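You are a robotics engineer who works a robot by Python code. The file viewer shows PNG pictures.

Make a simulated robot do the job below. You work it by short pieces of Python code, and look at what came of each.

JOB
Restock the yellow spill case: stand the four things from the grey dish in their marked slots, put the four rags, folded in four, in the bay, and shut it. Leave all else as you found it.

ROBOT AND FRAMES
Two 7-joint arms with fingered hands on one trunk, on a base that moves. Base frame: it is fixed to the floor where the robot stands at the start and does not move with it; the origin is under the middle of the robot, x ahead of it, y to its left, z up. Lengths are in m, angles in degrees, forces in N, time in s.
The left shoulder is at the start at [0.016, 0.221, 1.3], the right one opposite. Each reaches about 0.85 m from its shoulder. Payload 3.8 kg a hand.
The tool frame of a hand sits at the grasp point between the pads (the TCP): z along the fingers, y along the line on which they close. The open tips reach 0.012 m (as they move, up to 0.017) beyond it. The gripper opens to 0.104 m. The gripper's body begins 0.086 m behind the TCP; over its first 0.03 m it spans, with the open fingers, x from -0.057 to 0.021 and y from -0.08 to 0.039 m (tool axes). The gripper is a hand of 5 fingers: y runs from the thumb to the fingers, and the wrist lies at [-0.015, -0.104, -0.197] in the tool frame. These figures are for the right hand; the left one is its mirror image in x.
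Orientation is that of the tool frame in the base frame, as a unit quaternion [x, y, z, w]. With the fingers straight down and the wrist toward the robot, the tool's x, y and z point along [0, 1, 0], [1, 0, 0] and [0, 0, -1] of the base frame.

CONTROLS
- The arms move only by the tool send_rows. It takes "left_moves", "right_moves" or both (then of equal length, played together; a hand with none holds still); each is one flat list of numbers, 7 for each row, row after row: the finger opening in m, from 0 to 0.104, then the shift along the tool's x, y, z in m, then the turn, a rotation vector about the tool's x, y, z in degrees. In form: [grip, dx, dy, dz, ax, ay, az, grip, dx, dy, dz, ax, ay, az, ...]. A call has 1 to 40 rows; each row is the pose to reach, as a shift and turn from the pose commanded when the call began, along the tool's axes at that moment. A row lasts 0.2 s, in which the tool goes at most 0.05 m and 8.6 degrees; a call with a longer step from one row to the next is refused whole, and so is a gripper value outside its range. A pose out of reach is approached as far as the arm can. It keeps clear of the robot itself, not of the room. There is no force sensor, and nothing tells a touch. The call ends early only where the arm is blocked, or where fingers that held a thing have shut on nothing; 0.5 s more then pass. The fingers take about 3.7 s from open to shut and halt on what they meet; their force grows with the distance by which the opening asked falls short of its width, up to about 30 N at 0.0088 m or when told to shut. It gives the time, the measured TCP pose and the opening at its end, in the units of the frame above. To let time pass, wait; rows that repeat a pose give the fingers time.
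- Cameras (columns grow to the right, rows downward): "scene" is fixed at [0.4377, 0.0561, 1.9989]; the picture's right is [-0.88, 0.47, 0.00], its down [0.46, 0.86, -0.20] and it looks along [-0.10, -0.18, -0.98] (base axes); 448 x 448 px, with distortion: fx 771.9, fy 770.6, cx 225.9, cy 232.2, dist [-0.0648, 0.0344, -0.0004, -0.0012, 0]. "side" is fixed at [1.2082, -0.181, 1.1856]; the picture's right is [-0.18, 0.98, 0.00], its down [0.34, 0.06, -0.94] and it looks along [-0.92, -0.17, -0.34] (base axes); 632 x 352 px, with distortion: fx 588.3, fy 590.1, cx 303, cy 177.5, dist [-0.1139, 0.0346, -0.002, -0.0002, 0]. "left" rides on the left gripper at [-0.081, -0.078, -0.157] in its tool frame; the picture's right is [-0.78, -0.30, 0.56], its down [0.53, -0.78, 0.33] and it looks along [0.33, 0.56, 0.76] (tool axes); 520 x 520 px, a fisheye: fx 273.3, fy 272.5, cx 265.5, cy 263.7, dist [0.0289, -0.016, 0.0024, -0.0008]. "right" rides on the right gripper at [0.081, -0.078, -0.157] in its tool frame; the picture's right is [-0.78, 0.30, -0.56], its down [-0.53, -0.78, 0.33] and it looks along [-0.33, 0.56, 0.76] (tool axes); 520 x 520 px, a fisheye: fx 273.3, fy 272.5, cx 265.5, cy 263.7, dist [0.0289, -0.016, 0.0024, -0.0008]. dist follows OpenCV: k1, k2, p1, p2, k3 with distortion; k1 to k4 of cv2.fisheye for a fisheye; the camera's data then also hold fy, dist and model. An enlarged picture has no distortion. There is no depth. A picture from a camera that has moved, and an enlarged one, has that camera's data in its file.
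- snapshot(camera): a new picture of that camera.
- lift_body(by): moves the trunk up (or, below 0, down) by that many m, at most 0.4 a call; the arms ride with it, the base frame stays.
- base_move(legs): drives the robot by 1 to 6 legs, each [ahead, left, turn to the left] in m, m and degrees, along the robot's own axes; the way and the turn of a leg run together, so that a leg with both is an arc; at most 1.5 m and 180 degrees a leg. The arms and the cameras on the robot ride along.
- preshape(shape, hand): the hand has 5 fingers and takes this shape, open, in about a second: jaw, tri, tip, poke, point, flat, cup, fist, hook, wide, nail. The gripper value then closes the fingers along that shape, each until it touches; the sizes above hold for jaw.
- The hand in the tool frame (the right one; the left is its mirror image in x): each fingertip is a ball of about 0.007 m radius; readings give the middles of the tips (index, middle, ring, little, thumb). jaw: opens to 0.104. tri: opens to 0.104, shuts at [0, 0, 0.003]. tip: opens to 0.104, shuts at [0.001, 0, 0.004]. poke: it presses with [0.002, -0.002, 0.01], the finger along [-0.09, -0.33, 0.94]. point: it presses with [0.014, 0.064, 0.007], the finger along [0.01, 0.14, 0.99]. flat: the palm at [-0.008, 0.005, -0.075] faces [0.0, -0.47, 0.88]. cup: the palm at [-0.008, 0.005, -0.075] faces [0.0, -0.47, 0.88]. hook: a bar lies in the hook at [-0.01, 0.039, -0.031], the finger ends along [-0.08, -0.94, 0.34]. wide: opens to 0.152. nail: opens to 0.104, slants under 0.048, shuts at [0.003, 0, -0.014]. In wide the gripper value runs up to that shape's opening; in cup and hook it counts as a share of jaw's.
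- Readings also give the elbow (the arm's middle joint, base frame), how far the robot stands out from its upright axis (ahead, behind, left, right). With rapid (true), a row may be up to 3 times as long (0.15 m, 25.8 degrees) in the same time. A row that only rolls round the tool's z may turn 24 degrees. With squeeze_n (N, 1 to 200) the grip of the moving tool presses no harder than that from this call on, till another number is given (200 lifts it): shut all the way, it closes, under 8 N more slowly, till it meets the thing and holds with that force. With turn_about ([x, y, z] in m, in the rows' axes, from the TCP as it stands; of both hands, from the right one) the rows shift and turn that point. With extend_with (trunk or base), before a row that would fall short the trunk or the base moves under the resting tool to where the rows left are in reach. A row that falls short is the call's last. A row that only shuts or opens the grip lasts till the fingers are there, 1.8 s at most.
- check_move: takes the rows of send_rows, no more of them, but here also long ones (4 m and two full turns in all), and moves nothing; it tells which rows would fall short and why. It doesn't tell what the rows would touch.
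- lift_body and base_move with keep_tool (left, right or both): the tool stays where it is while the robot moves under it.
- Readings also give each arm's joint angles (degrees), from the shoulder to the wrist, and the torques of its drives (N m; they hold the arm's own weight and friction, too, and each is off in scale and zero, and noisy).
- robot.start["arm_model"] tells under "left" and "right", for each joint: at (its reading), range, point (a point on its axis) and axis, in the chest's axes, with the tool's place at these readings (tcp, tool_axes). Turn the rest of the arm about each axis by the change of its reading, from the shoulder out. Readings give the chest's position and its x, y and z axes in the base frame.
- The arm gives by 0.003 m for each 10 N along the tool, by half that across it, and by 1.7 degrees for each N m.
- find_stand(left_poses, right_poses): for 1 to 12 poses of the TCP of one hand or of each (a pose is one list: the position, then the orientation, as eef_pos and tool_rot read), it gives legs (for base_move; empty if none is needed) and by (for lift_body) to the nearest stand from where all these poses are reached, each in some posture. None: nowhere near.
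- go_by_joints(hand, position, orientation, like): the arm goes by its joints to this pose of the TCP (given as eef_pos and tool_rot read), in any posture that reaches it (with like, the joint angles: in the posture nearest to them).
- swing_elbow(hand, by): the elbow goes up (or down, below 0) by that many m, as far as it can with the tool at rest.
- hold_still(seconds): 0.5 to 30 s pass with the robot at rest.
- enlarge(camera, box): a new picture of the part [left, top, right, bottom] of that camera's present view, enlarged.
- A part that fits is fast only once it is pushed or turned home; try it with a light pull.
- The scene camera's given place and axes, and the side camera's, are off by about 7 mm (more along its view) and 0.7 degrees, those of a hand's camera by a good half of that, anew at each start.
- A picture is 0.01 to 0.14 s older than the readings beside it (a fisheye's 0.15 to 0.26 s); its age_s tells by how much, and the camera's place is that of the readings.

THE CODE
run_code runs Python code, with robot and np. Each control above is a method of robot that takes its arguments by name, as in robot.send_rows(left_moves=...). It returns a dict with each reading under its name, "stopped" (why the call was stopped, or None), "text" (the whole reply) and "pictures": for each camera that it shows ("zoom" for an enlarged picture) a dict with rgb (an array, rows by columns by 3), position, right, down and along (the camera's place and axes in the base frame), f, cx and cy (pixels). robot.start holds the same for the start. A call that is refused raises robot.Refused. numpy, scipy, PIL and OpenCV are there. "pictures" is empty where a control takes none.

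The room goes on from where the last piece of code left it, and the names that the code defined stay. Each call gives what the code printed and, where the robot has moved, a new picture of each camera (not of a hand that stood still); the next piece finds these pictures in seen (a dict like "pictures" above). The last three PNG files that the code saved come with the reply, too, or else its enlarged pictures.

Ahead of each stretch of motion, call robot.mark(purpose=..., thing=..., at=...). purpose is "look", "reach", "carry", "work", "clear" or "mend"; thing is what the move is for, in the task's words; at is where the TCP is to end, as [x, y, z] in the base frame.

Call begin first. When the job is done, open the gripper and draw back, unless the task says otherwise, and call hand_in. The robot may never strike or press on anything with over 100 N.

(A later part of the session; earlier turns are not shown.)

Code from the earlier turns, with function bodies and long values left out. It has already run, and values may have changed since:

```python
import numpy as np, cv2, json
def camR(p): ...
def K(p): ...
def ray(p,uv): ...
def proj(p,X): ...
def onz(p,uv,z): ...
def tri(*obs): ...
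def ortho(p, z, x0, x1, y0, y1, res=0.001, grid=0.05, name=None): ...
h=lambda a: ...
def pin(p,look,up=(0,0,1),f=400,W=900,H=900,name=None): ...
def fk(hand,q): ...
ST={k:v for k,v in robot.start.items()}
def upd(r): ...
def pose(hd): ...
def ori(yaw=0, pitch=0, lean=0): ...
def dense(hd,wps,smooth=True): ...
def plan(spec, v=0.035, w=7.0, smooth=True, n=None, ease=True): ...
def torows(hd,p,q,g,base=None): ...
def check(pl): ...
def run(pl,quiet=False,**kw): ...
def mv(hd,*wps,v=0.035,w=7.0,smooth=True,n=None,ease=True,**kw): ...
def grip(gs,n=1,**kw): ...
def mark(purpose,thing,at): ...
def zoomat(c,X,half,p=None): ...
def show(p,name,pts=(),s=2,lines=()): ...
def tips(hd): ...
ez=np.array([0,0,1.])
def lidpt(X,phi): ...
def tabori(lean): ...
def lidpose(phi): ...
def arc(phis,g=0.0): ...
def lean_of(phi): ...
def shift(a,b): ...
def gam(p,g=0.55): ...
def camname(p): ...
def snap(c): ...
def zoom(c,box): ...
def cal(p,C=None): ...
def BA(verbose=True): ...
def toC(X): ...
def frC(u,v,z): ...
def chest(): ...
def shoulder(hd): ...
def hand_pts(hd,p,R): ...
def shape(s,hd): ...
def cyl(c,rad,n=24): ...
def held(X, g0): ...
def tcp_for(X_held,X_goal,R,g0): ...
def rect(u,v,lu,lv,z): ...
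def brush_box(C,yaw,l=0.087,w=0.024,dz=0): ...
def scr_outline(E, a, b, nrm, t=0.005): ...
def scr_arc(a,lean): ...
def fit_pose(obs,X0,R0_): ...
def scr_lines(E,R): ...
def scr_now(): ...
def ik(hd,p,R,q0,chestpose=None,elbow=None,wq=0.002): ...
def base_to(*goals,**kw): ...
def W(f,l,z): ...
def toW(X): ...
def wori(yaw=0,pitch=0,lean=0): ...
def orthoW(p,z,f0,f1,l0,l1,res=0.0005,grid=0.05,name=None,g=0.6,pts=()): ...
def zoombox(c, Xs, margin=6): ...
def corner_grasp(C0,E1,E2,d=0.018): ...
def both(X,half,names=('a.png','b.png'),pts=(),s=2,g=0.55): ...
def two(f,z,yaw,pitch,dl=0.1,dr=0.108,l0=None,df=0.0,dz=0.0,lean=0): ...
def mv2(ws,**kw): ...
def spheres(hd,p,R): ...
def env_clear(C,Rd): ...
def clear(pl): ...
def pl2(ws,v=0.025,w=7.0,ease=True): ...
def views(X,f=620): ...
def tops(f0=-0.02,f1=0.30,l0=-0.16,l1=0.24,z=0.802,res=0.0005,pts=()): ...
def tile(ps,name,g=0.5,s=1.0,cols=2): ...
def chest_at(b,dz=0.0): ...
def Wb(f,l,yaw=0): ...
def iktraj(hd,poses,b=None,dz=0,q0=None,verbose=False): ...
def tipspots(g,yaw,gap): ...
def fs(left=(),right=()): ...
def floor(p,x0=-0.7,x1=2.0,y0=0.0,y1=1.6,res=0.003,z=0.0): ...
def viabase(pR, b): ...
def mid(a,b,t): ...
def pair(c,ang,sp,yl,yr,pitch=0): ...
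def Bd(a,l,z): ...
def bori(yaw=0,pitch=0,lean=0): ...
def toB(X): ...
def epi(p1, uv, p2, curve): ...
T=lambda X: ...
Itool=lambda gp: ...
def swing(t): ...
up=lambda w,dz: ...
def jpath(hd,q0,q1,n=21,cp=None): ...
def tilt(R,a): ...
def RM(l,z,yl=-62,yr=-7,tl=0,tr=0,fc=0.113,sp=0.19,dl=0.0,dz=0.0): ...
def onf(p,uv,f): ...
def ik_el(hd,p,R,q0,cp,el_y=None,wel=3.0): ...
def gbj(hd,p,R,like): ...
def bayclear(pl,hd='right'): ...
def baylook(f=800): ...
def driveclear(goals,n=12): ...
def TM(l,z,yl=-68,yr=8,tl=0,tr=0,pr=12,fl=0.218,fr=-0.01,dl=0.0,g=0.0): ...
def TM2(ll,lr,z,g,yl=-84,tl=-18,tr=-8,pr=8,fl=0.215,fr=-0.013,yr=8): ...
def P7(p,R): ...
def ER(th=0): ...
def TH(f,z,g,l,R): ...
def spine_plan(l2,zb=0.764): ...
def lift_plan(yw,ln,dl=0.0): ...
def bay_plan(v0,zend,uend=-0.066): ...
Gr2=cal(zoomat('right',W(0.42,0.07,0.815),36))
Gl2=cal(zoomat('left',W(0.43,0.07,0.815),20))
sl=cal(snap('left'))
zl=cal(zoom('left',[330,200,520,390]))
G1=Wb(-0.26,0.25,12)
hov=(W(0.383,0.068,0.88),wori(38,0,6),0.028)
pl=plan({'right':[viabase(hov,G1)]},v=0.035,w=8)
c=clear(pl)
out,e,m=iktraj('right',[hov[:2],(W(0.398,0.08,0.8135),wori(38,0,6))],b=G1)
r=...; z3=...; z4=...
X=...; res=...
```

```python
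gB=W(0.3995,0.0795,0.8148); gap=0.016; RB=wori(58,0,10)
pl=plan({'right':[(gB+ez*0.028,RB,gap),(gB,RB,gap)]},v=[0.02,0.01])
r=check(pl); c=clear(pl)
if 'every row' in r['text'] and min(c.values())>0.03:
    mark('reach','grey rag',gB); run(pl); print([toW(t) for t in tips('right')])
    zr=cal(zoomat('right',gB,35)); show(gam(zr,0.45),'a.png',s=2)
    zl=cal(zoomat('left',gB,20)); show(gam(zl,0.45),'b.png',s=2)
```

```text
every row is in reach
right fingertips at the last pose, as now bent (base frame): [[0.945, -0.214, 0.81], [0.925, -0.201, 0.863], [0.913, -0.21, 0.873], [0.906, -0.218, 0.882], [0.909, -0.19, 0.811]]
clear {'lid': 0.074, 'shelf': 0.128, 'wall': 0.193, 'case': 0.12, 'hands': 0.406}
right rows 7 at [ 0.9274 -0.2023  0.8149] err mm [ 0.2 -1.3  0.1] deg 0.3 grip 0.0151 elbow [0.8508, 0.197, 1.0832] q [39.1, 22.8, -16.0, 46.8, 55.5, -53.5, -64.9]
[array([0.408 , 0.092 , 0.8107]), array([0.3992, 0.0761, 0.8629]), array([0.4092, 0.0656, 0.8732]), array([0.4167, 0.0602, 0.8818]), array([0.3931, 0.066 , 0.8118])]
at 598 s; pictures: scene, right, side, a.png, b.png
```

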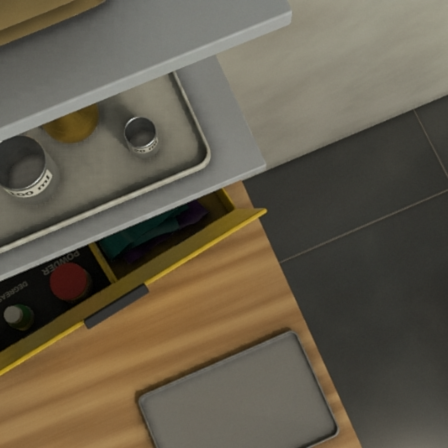

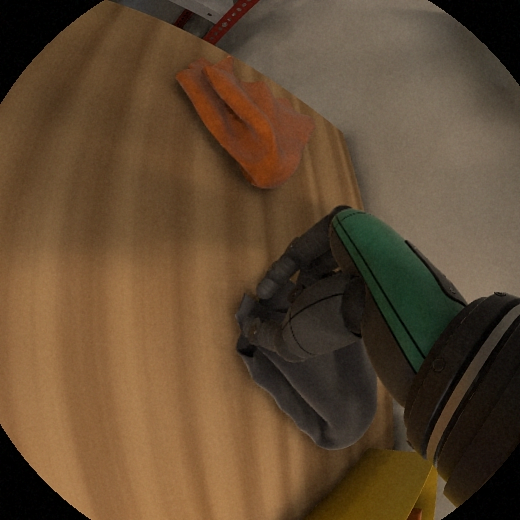

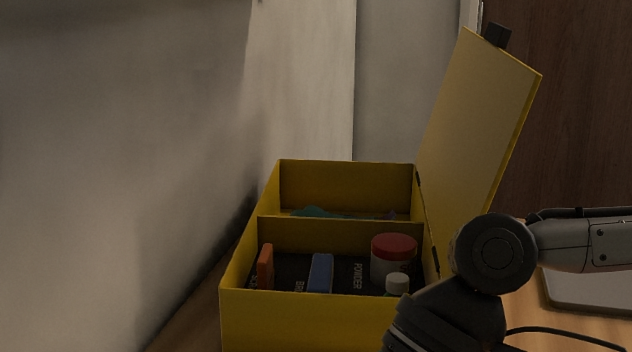

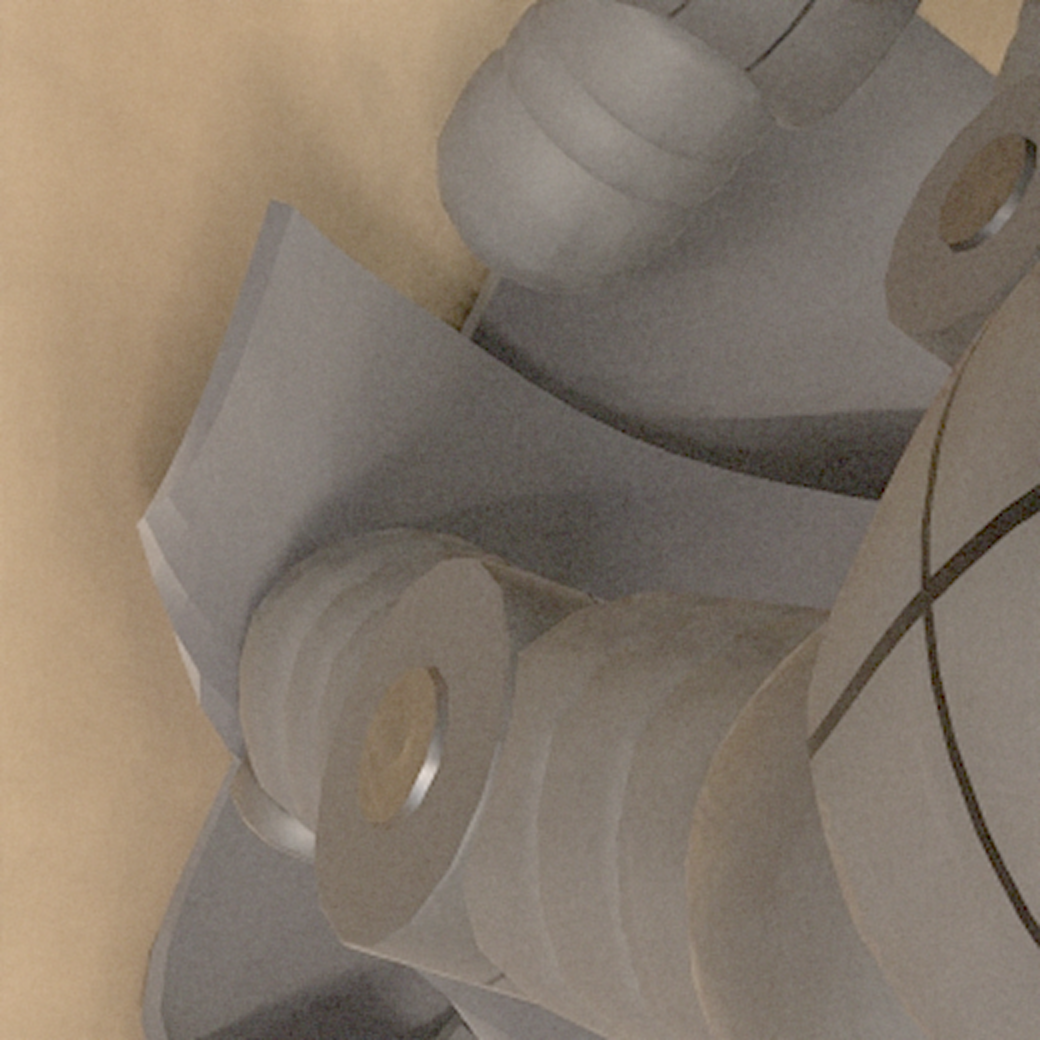

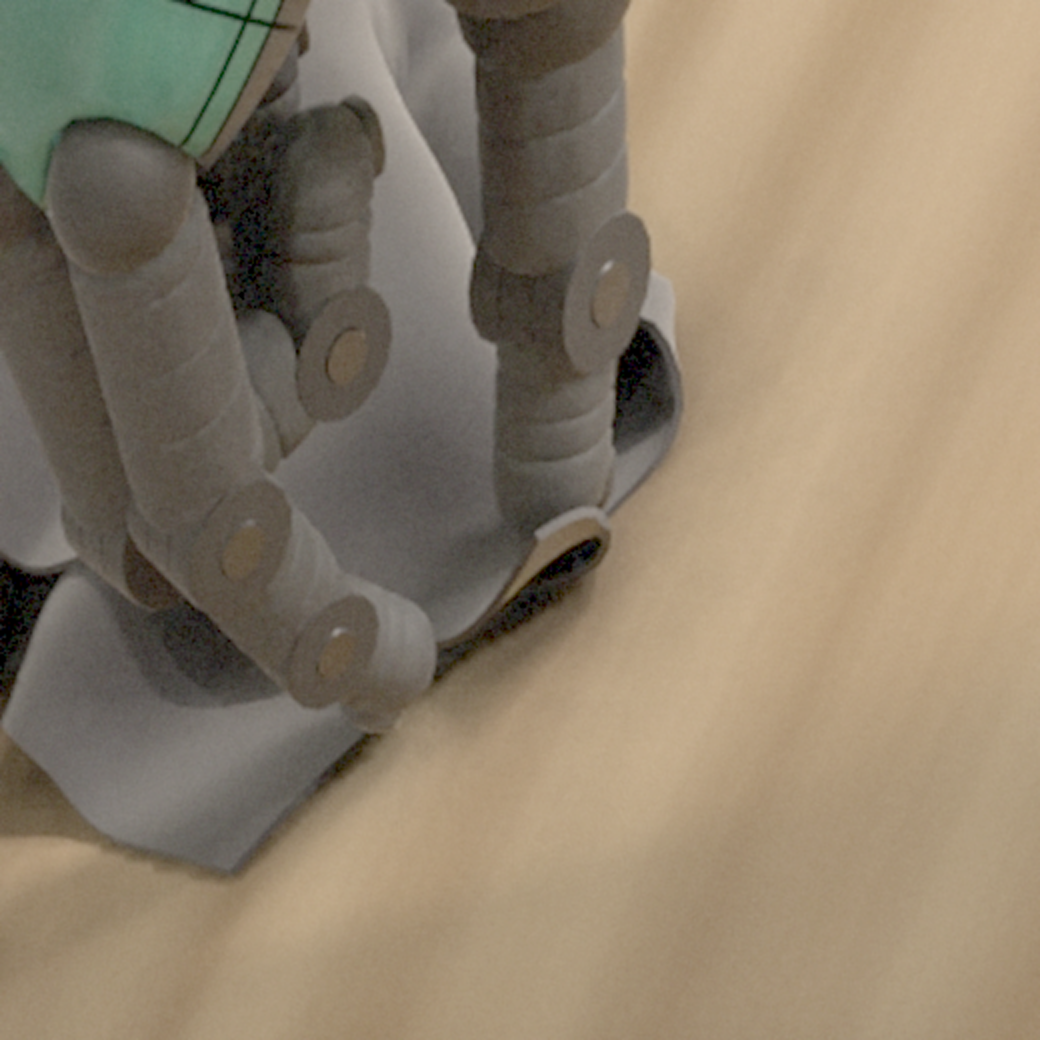

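```python
c=[(290,205),(370,272),(460,332),(550,395),(640,442),(760,482),(870,497)]
for a in [(537,538),(515,575),(490,610),(465,633),(440,642)]:
    X,res=epi(zl,a,zr,c); print(toW(X),res)
X,res=tri((zl,h((535,535))),(zr,h((280,203)))); print('tip',toW(X),res)
show(gam(zr,0.45),'a.png',s=2,pts=[tips('right')[0],tips('right')[4]]); show(gam(zl,0.45),'b.png',s=2,pts=[tips('right')[0],tips('right')[4]])
```

```text
[0.3892 0.0855 0.8178] [0.     0.0001]
[0.3947 0.085  0.8138] [0. 0.]
[0.4008 0.0841 0.8098] [0. 0.]
[0.4067 0.0826 0.8069] [0. 0.]
[0.4123 0.0804 0.8054] [0. 0.]
tip [0.3851 0.0892 0.8194] [0.0021 0.0021]
at 598 s; pictures: a.png, b.png
```

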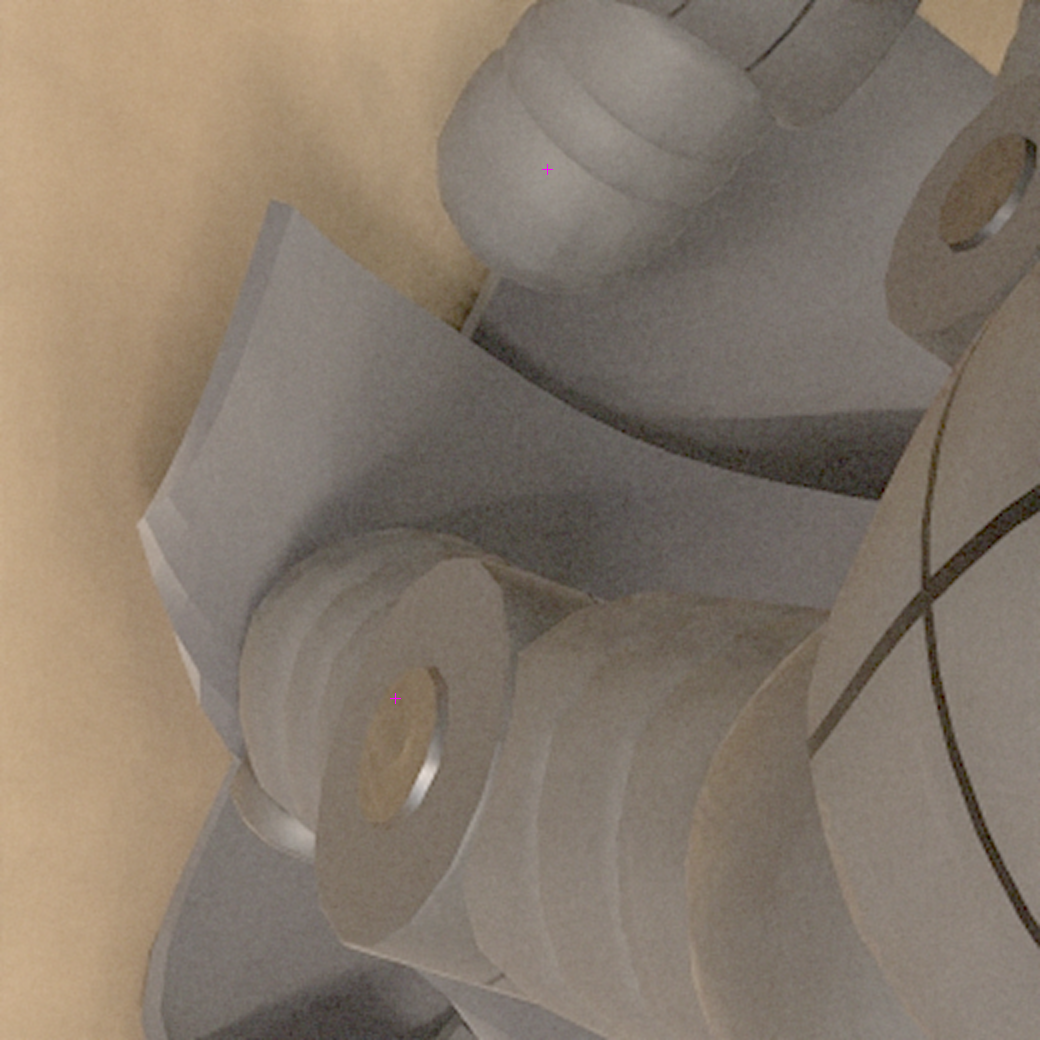

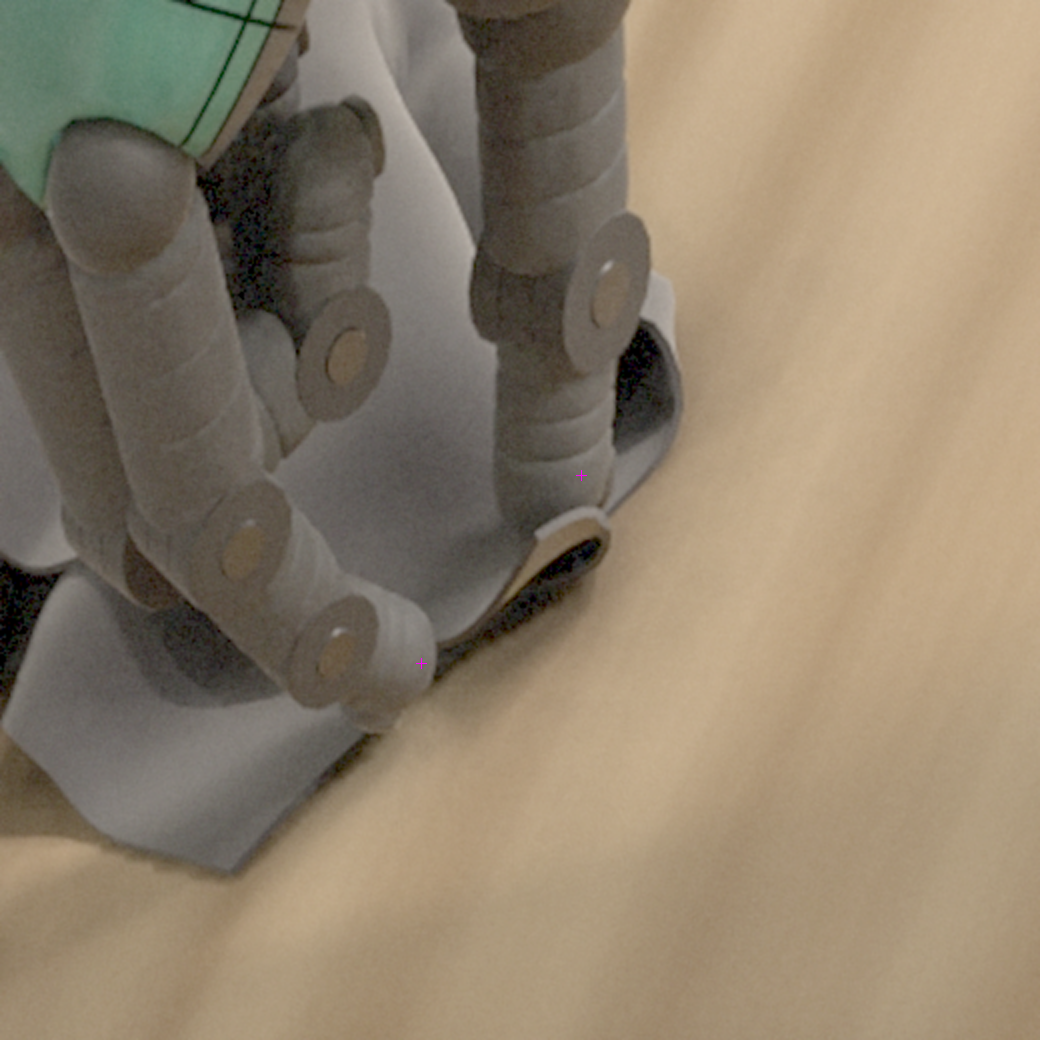

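```python
tp=tips('right')[4]; p,R=pose('right'); loc=R.inv().apply(tp-p)
R2=wori(79,-6,20); p2=tp-R2.apply(loc)
print(toW(p2+R2.apply(R.inv().apply(tips('right')[0]-p))))
pl=plan({'right':[(p2,R2,gap)]},w=6); r=check(pl); c=clear(pl)
if 'every row' in r['text']:
    run(pl); print([toW(t) for t in tips('right')])
    zr=cal(zoomat('right',gB,35)); show(gam(zr,0.45),'a.png',s=2)
    zl=cal(zoomat('left',gB,20)); show(gam(zl,0.45),'b.png',s=2)
```

```text
[0.3988 0.0952 0.8077]
every row is in reach
right fingertips at the last pose, as now bent (base frame): [[0.943, -0.201, 0.807], [0.933, -0.19, 0.86], [0.927, -0.201, 0.873], [0.925, -0.209, 0.883], [0.914, -0.193, 0.811]]
clear {'lid': 0.076, 'shelf': 0.184, 'wall': 0.194, 'case': 0.122, 'hands': 0.435}
right rows 5 at [ 0.9299 -0.1976  0.815 ] err mm [ 0.1 -0.5  1.8] deg 0.5 grip 0.0149 elbow [0.845, 0.2011, 1.0822] q [38.2, 24.2, -19.3, 49.7, 58.2, -56.1, -84.7]
[array([0.4006, 0.095 , 0.81  ]), array([0.389 , 0.0848, 0.8623]), array([0.3997, 0.0787, 0.8754]), array([0.4072, 0.0773, 0.8855]), array([0.3937, 0.066 , 0.8135])]
at 600 s; pictures: scene, right, side, a.png, b.png
```

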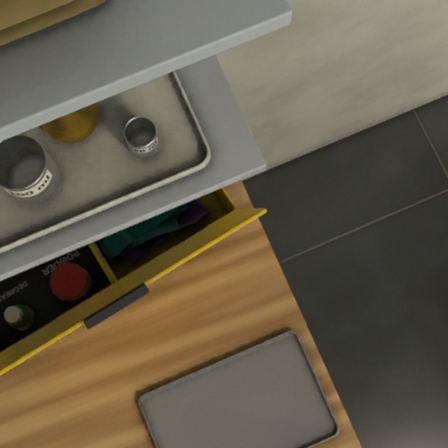

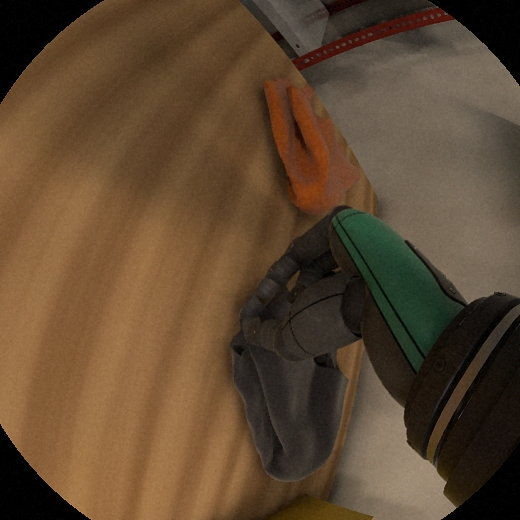

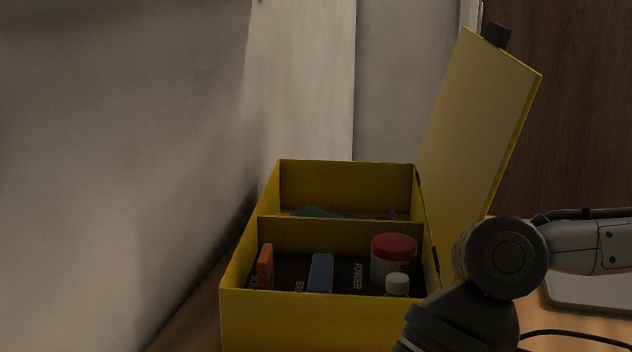

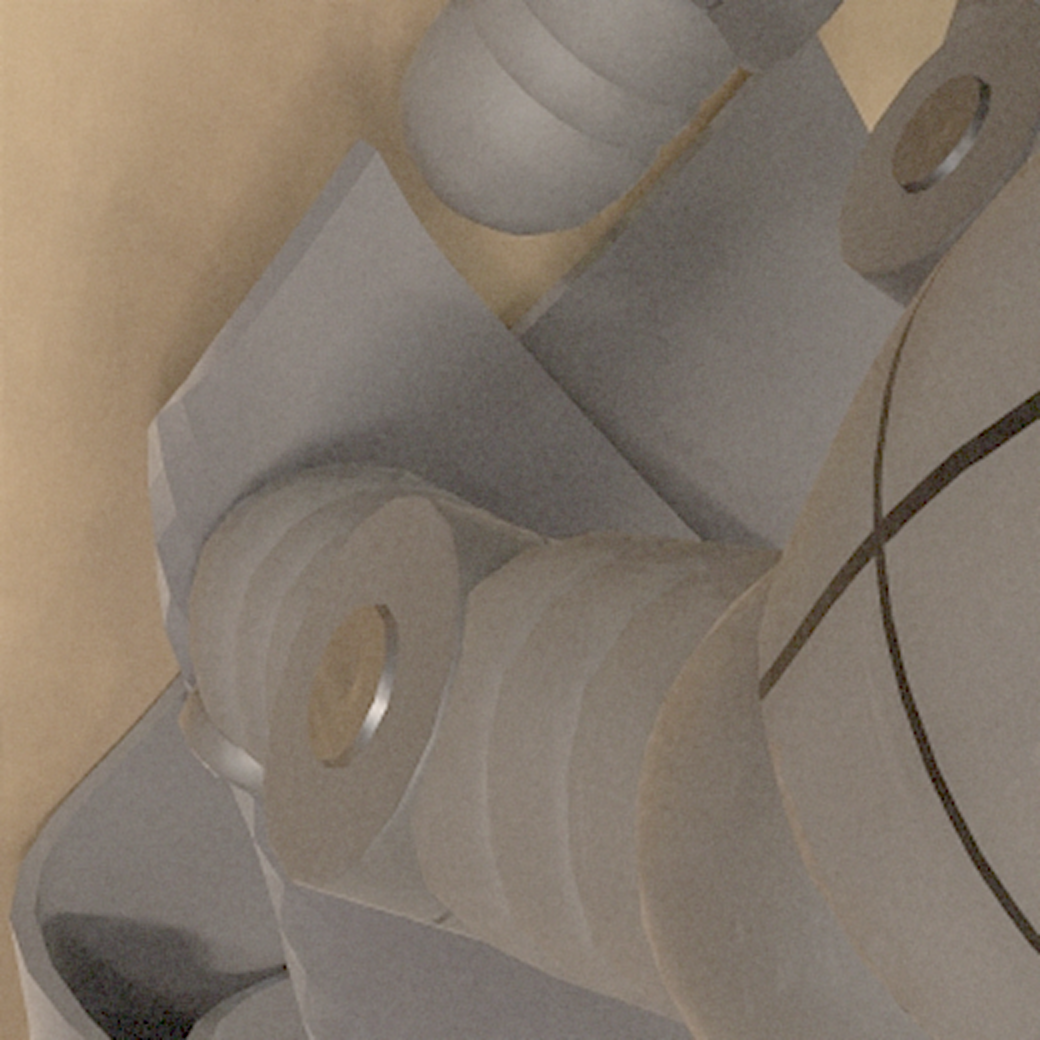

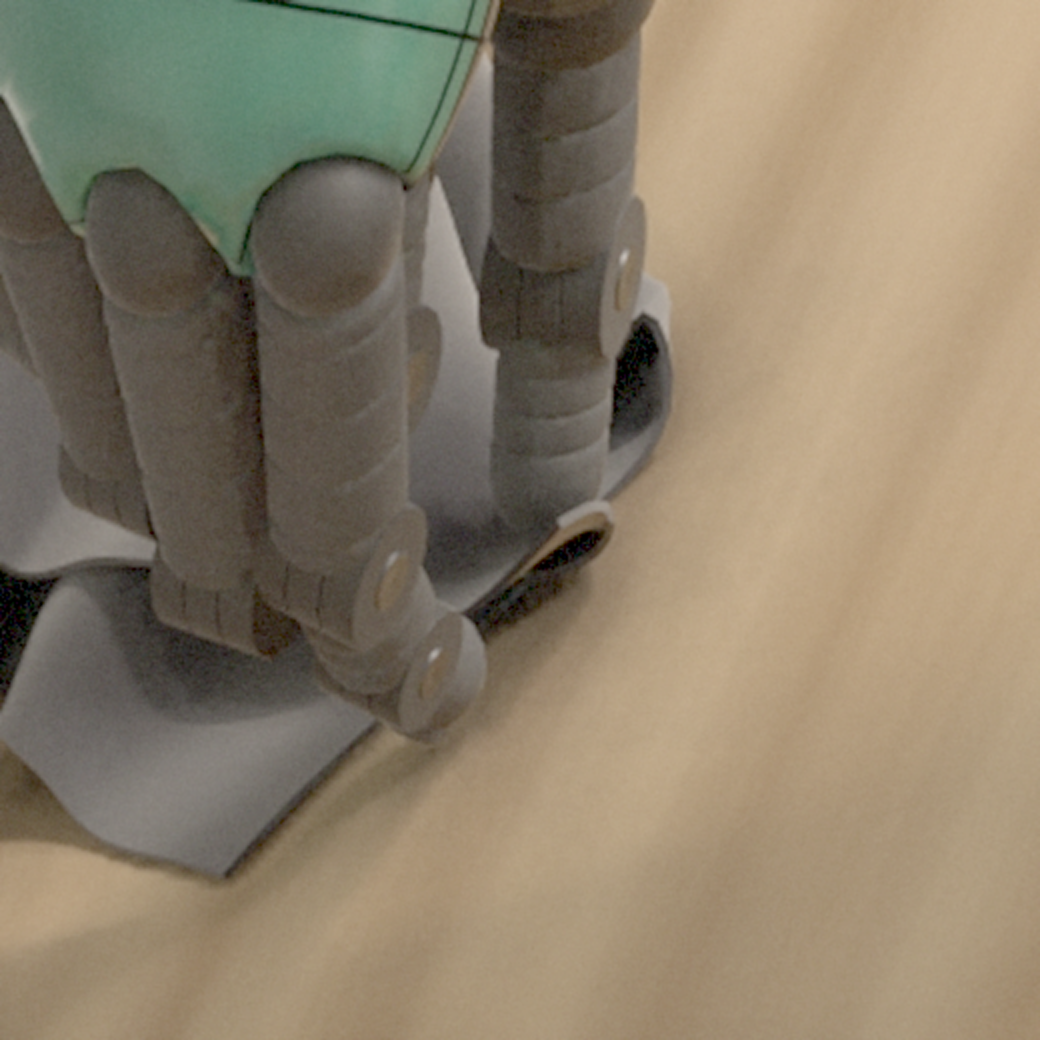

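```python
mark('reach','grey rag',pose('right')[0])
r=grip({'right':0.0},squeeze_n=6)
print(toW(tips('right')))
X=pose('right')[0]
zr=cal(zoomat('right',X,55)); show(gam(zr,0.6),'a.png',s=2)
zl=cal(zoomat('left',X,45)); show(gam(zl,0.6),'b.png',s=2)
```

```text
{'right': 0.0}
[[0.3963 0.0857 0.81  ]
 [0.3874 0.0855 0.867 ]
 [0.3976 0.0808 0.8804]
 [0.4067 0.0796 0.8892]
 [0.3992 0.0769 0.8135]]
at 603 s; pictures: scene, right, side, a.png, b.png
```

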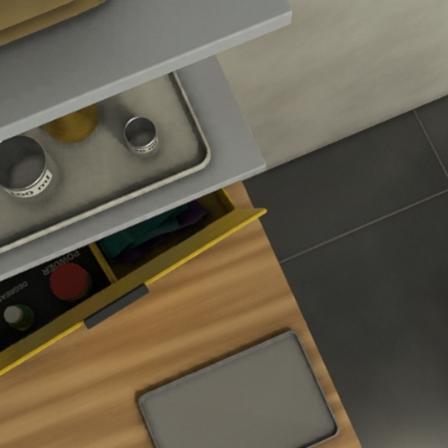

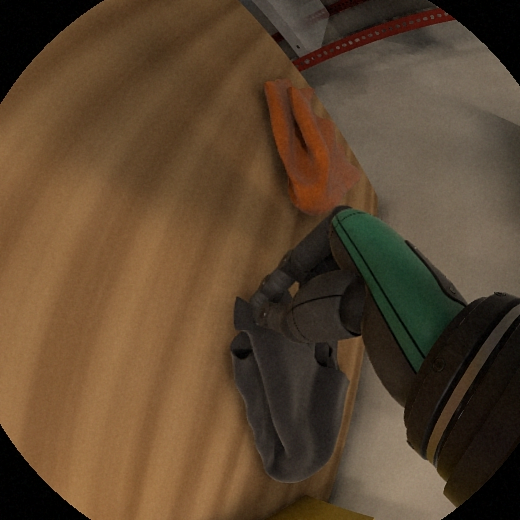

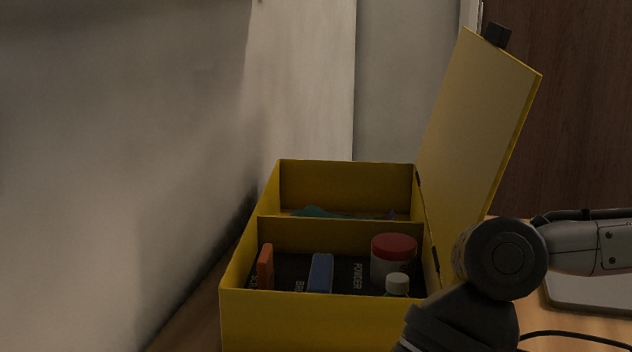

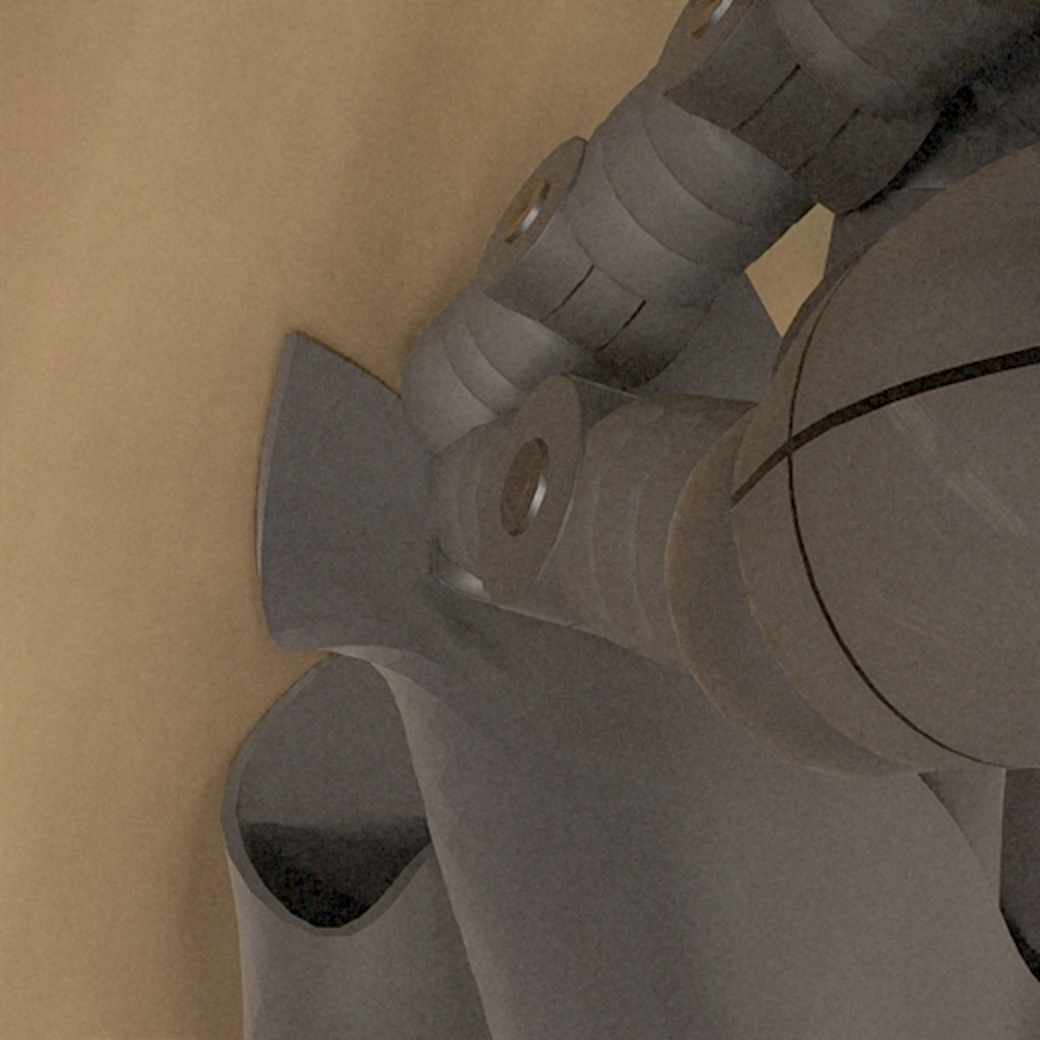

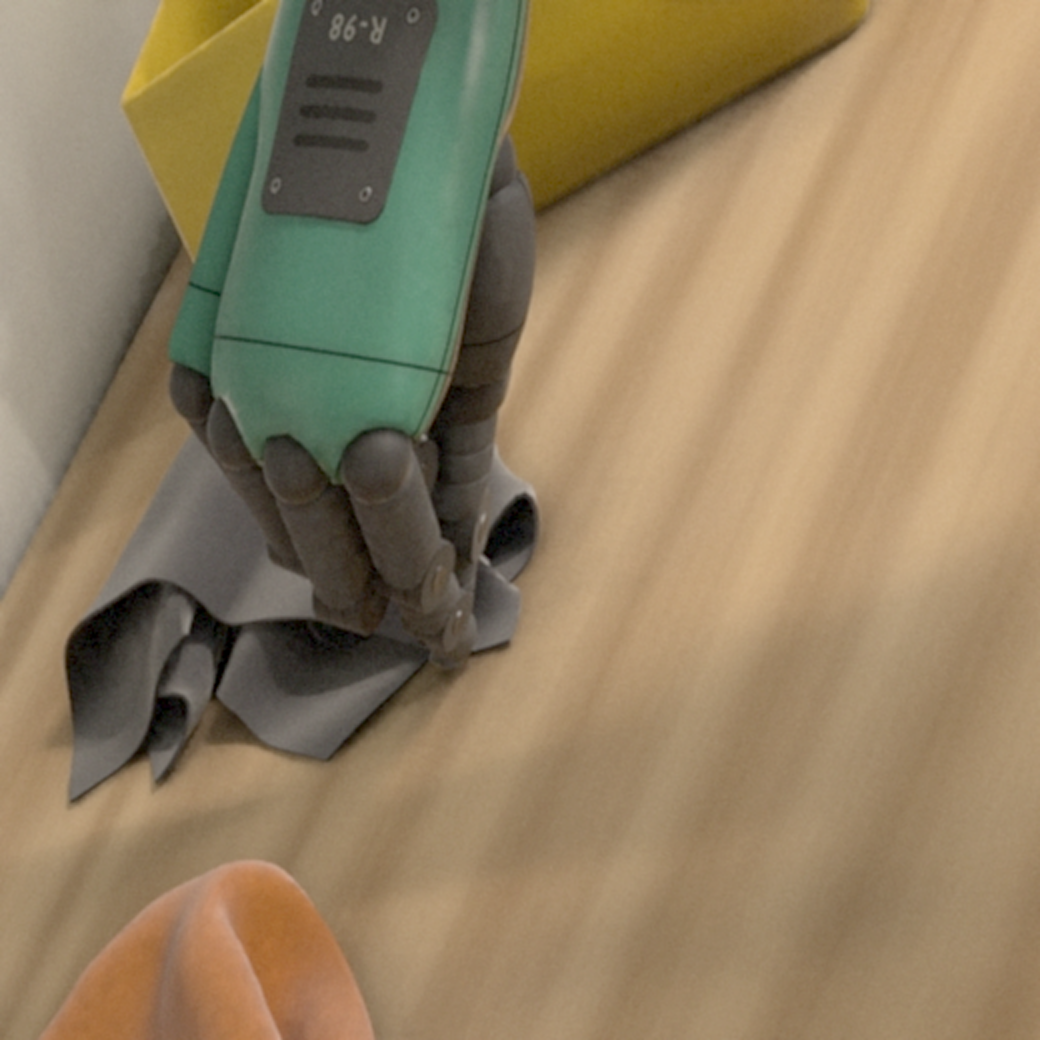

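```python
p,R=pose('right'); print(toW(p))
pl=plan({'right':[(W(0.392,0.082,0.835),R,0.0),(W(0.375,0.088,0.852),R,0.0)]},v=0.012)
clear(pl); r=check(pl)
mark('work','grey rag',W(0.375,0.088,0.852))
r=run(pl)
X=pose('right')[0]
zr=cal(zoomat('right',X,75)); show(gam(zr,0.6),'a.png',s=2)
zl=cal(zoomat('left',X-ez*0.02,55)); show(gam(zl,0.6),'b.png',s=2)
```

```text
[0.3955 0.0822 0.8146]
clear {'lid': 0.083, 'shelf': 0.149, 'wall': 0.213, 'case': 0.132, 'hands': 0.414}
every row is in reach
right fingertips at the last pose, as now bent (base frame): [[0.94, -0.177, 0.845], [0.944, -0.167, 0.909], [0.939, -0.179, 0.92], [0.935, -0.188, 0.929], [0.932, -0.18, 0.849]]
right rows 5 at [ 0.9368 -0.1765  0.8494] err mm [-0.7  0.7 -2.6] deg 0.2 grip 0.0 elbow [0.8209, 0.2252, 1.0711] q [32.2, 28.5, -18.8, 65.9, 56.0, -61.0, -74.7]
at 607 s; pictures: scene, right, side, a.png, b.png
```

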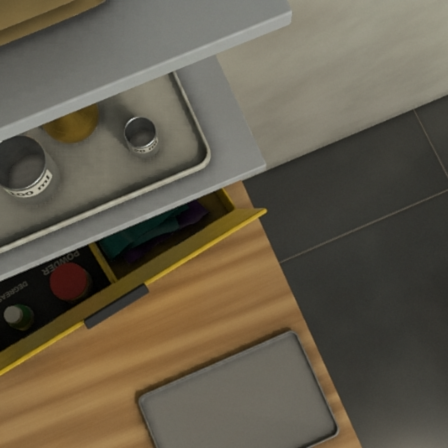

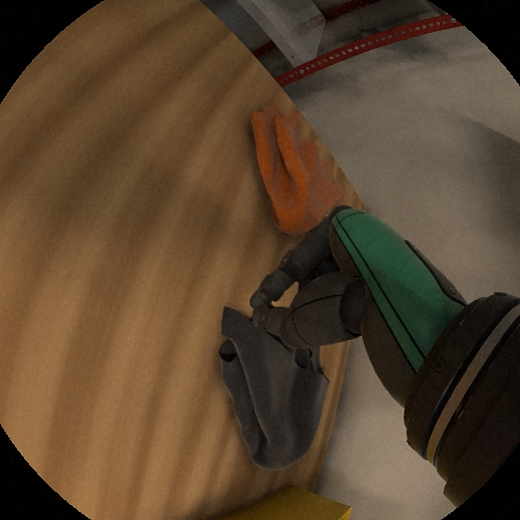

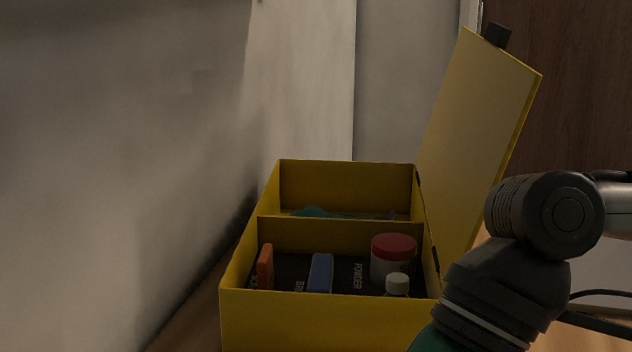

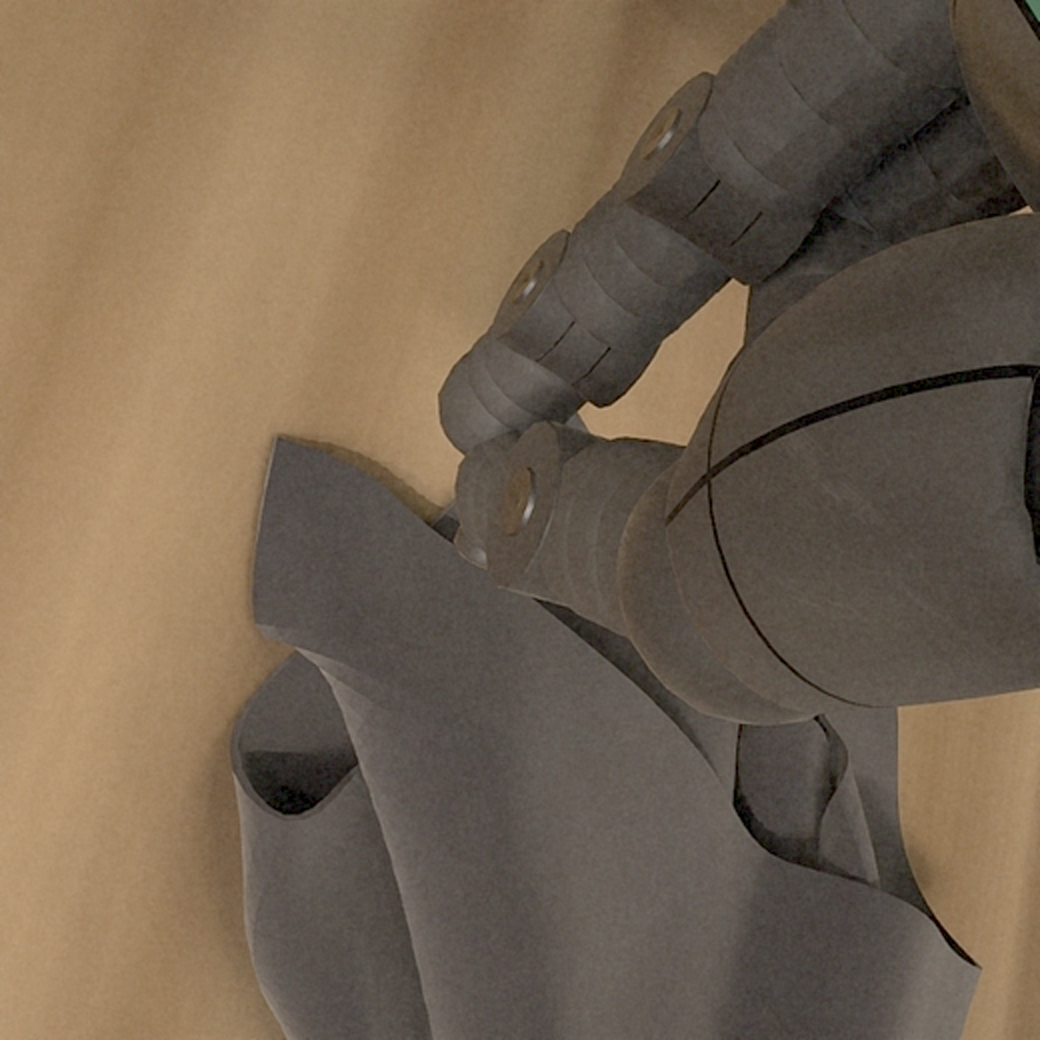

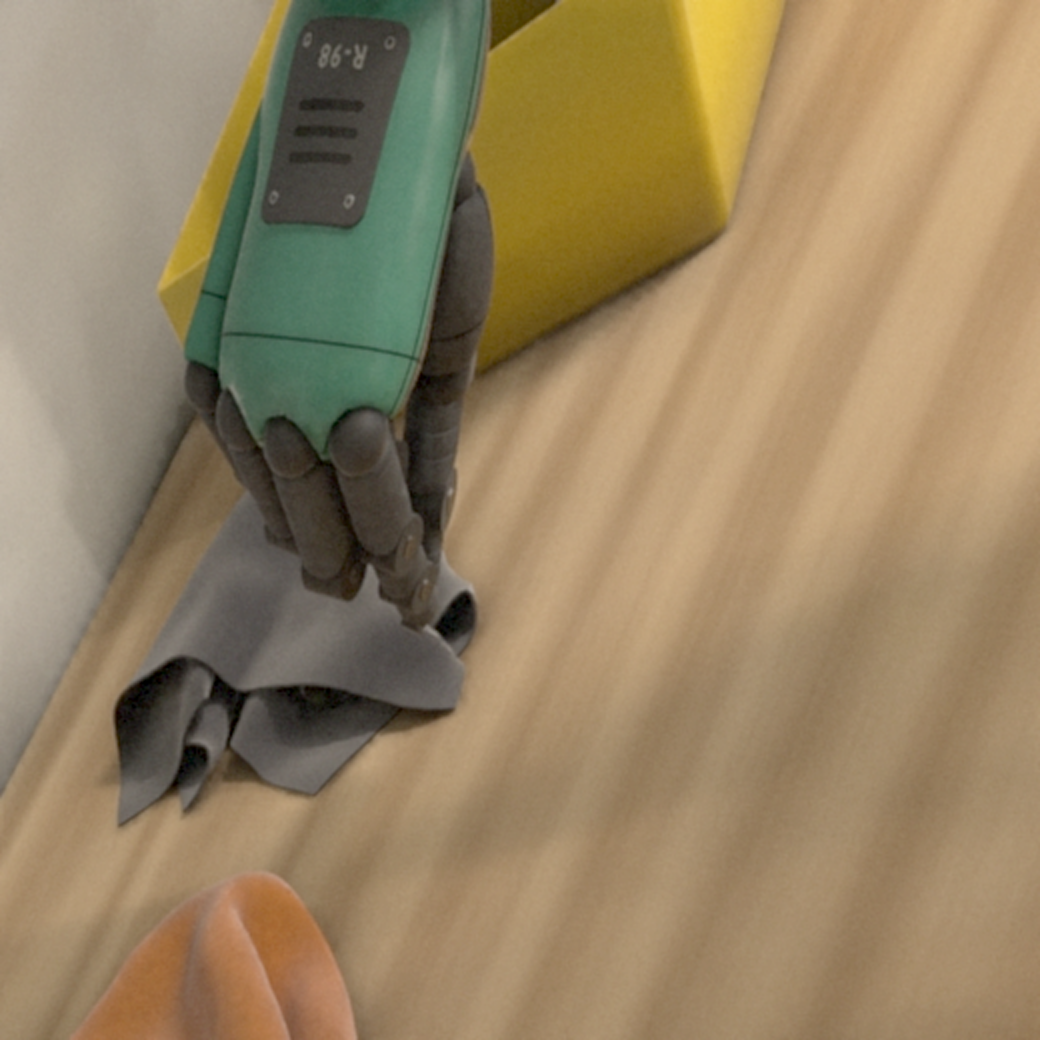

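```python
for a,b in [((277,437),(455,710)),((256,625),(463,662)),((980,967),(114,703))]:
    print(tri(zr,h(a),zl,h(b)) if False else None)
```

```text
None
None
None
at 607 s; pictures: none, as the robot has not moved
```

```python
for a,b in [((277,437),(455,710)),((256,625),(463,662)),((980,967),(114,703))]:
    X,res=tri((zr,h(a)),(zl,h(b))); print(toW(X),res)
curve=[(455,710),(400,708),(360,695),(320,685),(280,686),(245,692),(225,680),(205,660),(185,657),(150,672),(114,703)]
for a in [(330,447),(380,480),(430,523),(480,563),(540,600),(600,650),(680,725),(735,800),(760,848),(830,872),(900,897)]:
    X,res=epi(zr,a,zl,curve); print(a,toW(X),res)
zl2=cal(zoomat('left',W(0.40,0.07,0.815),22)); show(gam(zl2,0.6),'b.png',s=2)
zr2=cal(zoomat('right',W(0.40,0.05,0.815),44)); show(gam(zr2,0.6),'a.png',s=2)
print(toW(zl['position']),toW(zr['position']))
```

```text
[0.382  0.0874 0.8026] [0.0015 0.0015]
[0.387  0.0639 0.8038] [0.0018 0.0018]
[0.5644 0.0447 0.8242] [0.0021 0.0021]
(330, 447) [0.3869 0.0881 0.8054] [0.0001 0.    ]
(380, 480) [0.3959 0.0865 0.807 ] [0.0001 0.    ]
(430, 523) [0.4064 0.0835 0.808 ] [0.0001 0.0001]
(480, 563) [0.4152 0.0806 0.8109] [0.0001 0.    ]
(540, 600) [0.4249 0.0782 0.815 ] [0.0001 0.0001]
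(600, 650) [0.4368 0.0742 0.8181] [0.0001 0.    ]
(680, 725) [0.4572 0.0679 0.8201] [0.0001 0.0001]
(735, 800) [0.4779 0.0601 0.8186] [0.0001 0.0001]
(760, 848) [0.4909 0.0543 0.8165] [0.0001 0.0001]
(830, 872) [0.4986 0.0535 0.8253] [0.0001 0.0001]
(900, 897) [0.5055 0.0524 0.8346] [0.0001 0.0001]
[0.0583 0.5703 1.1172] [0.2336 0.0476 0.9781]
at 607 s; pictures: b.png, a.png
```

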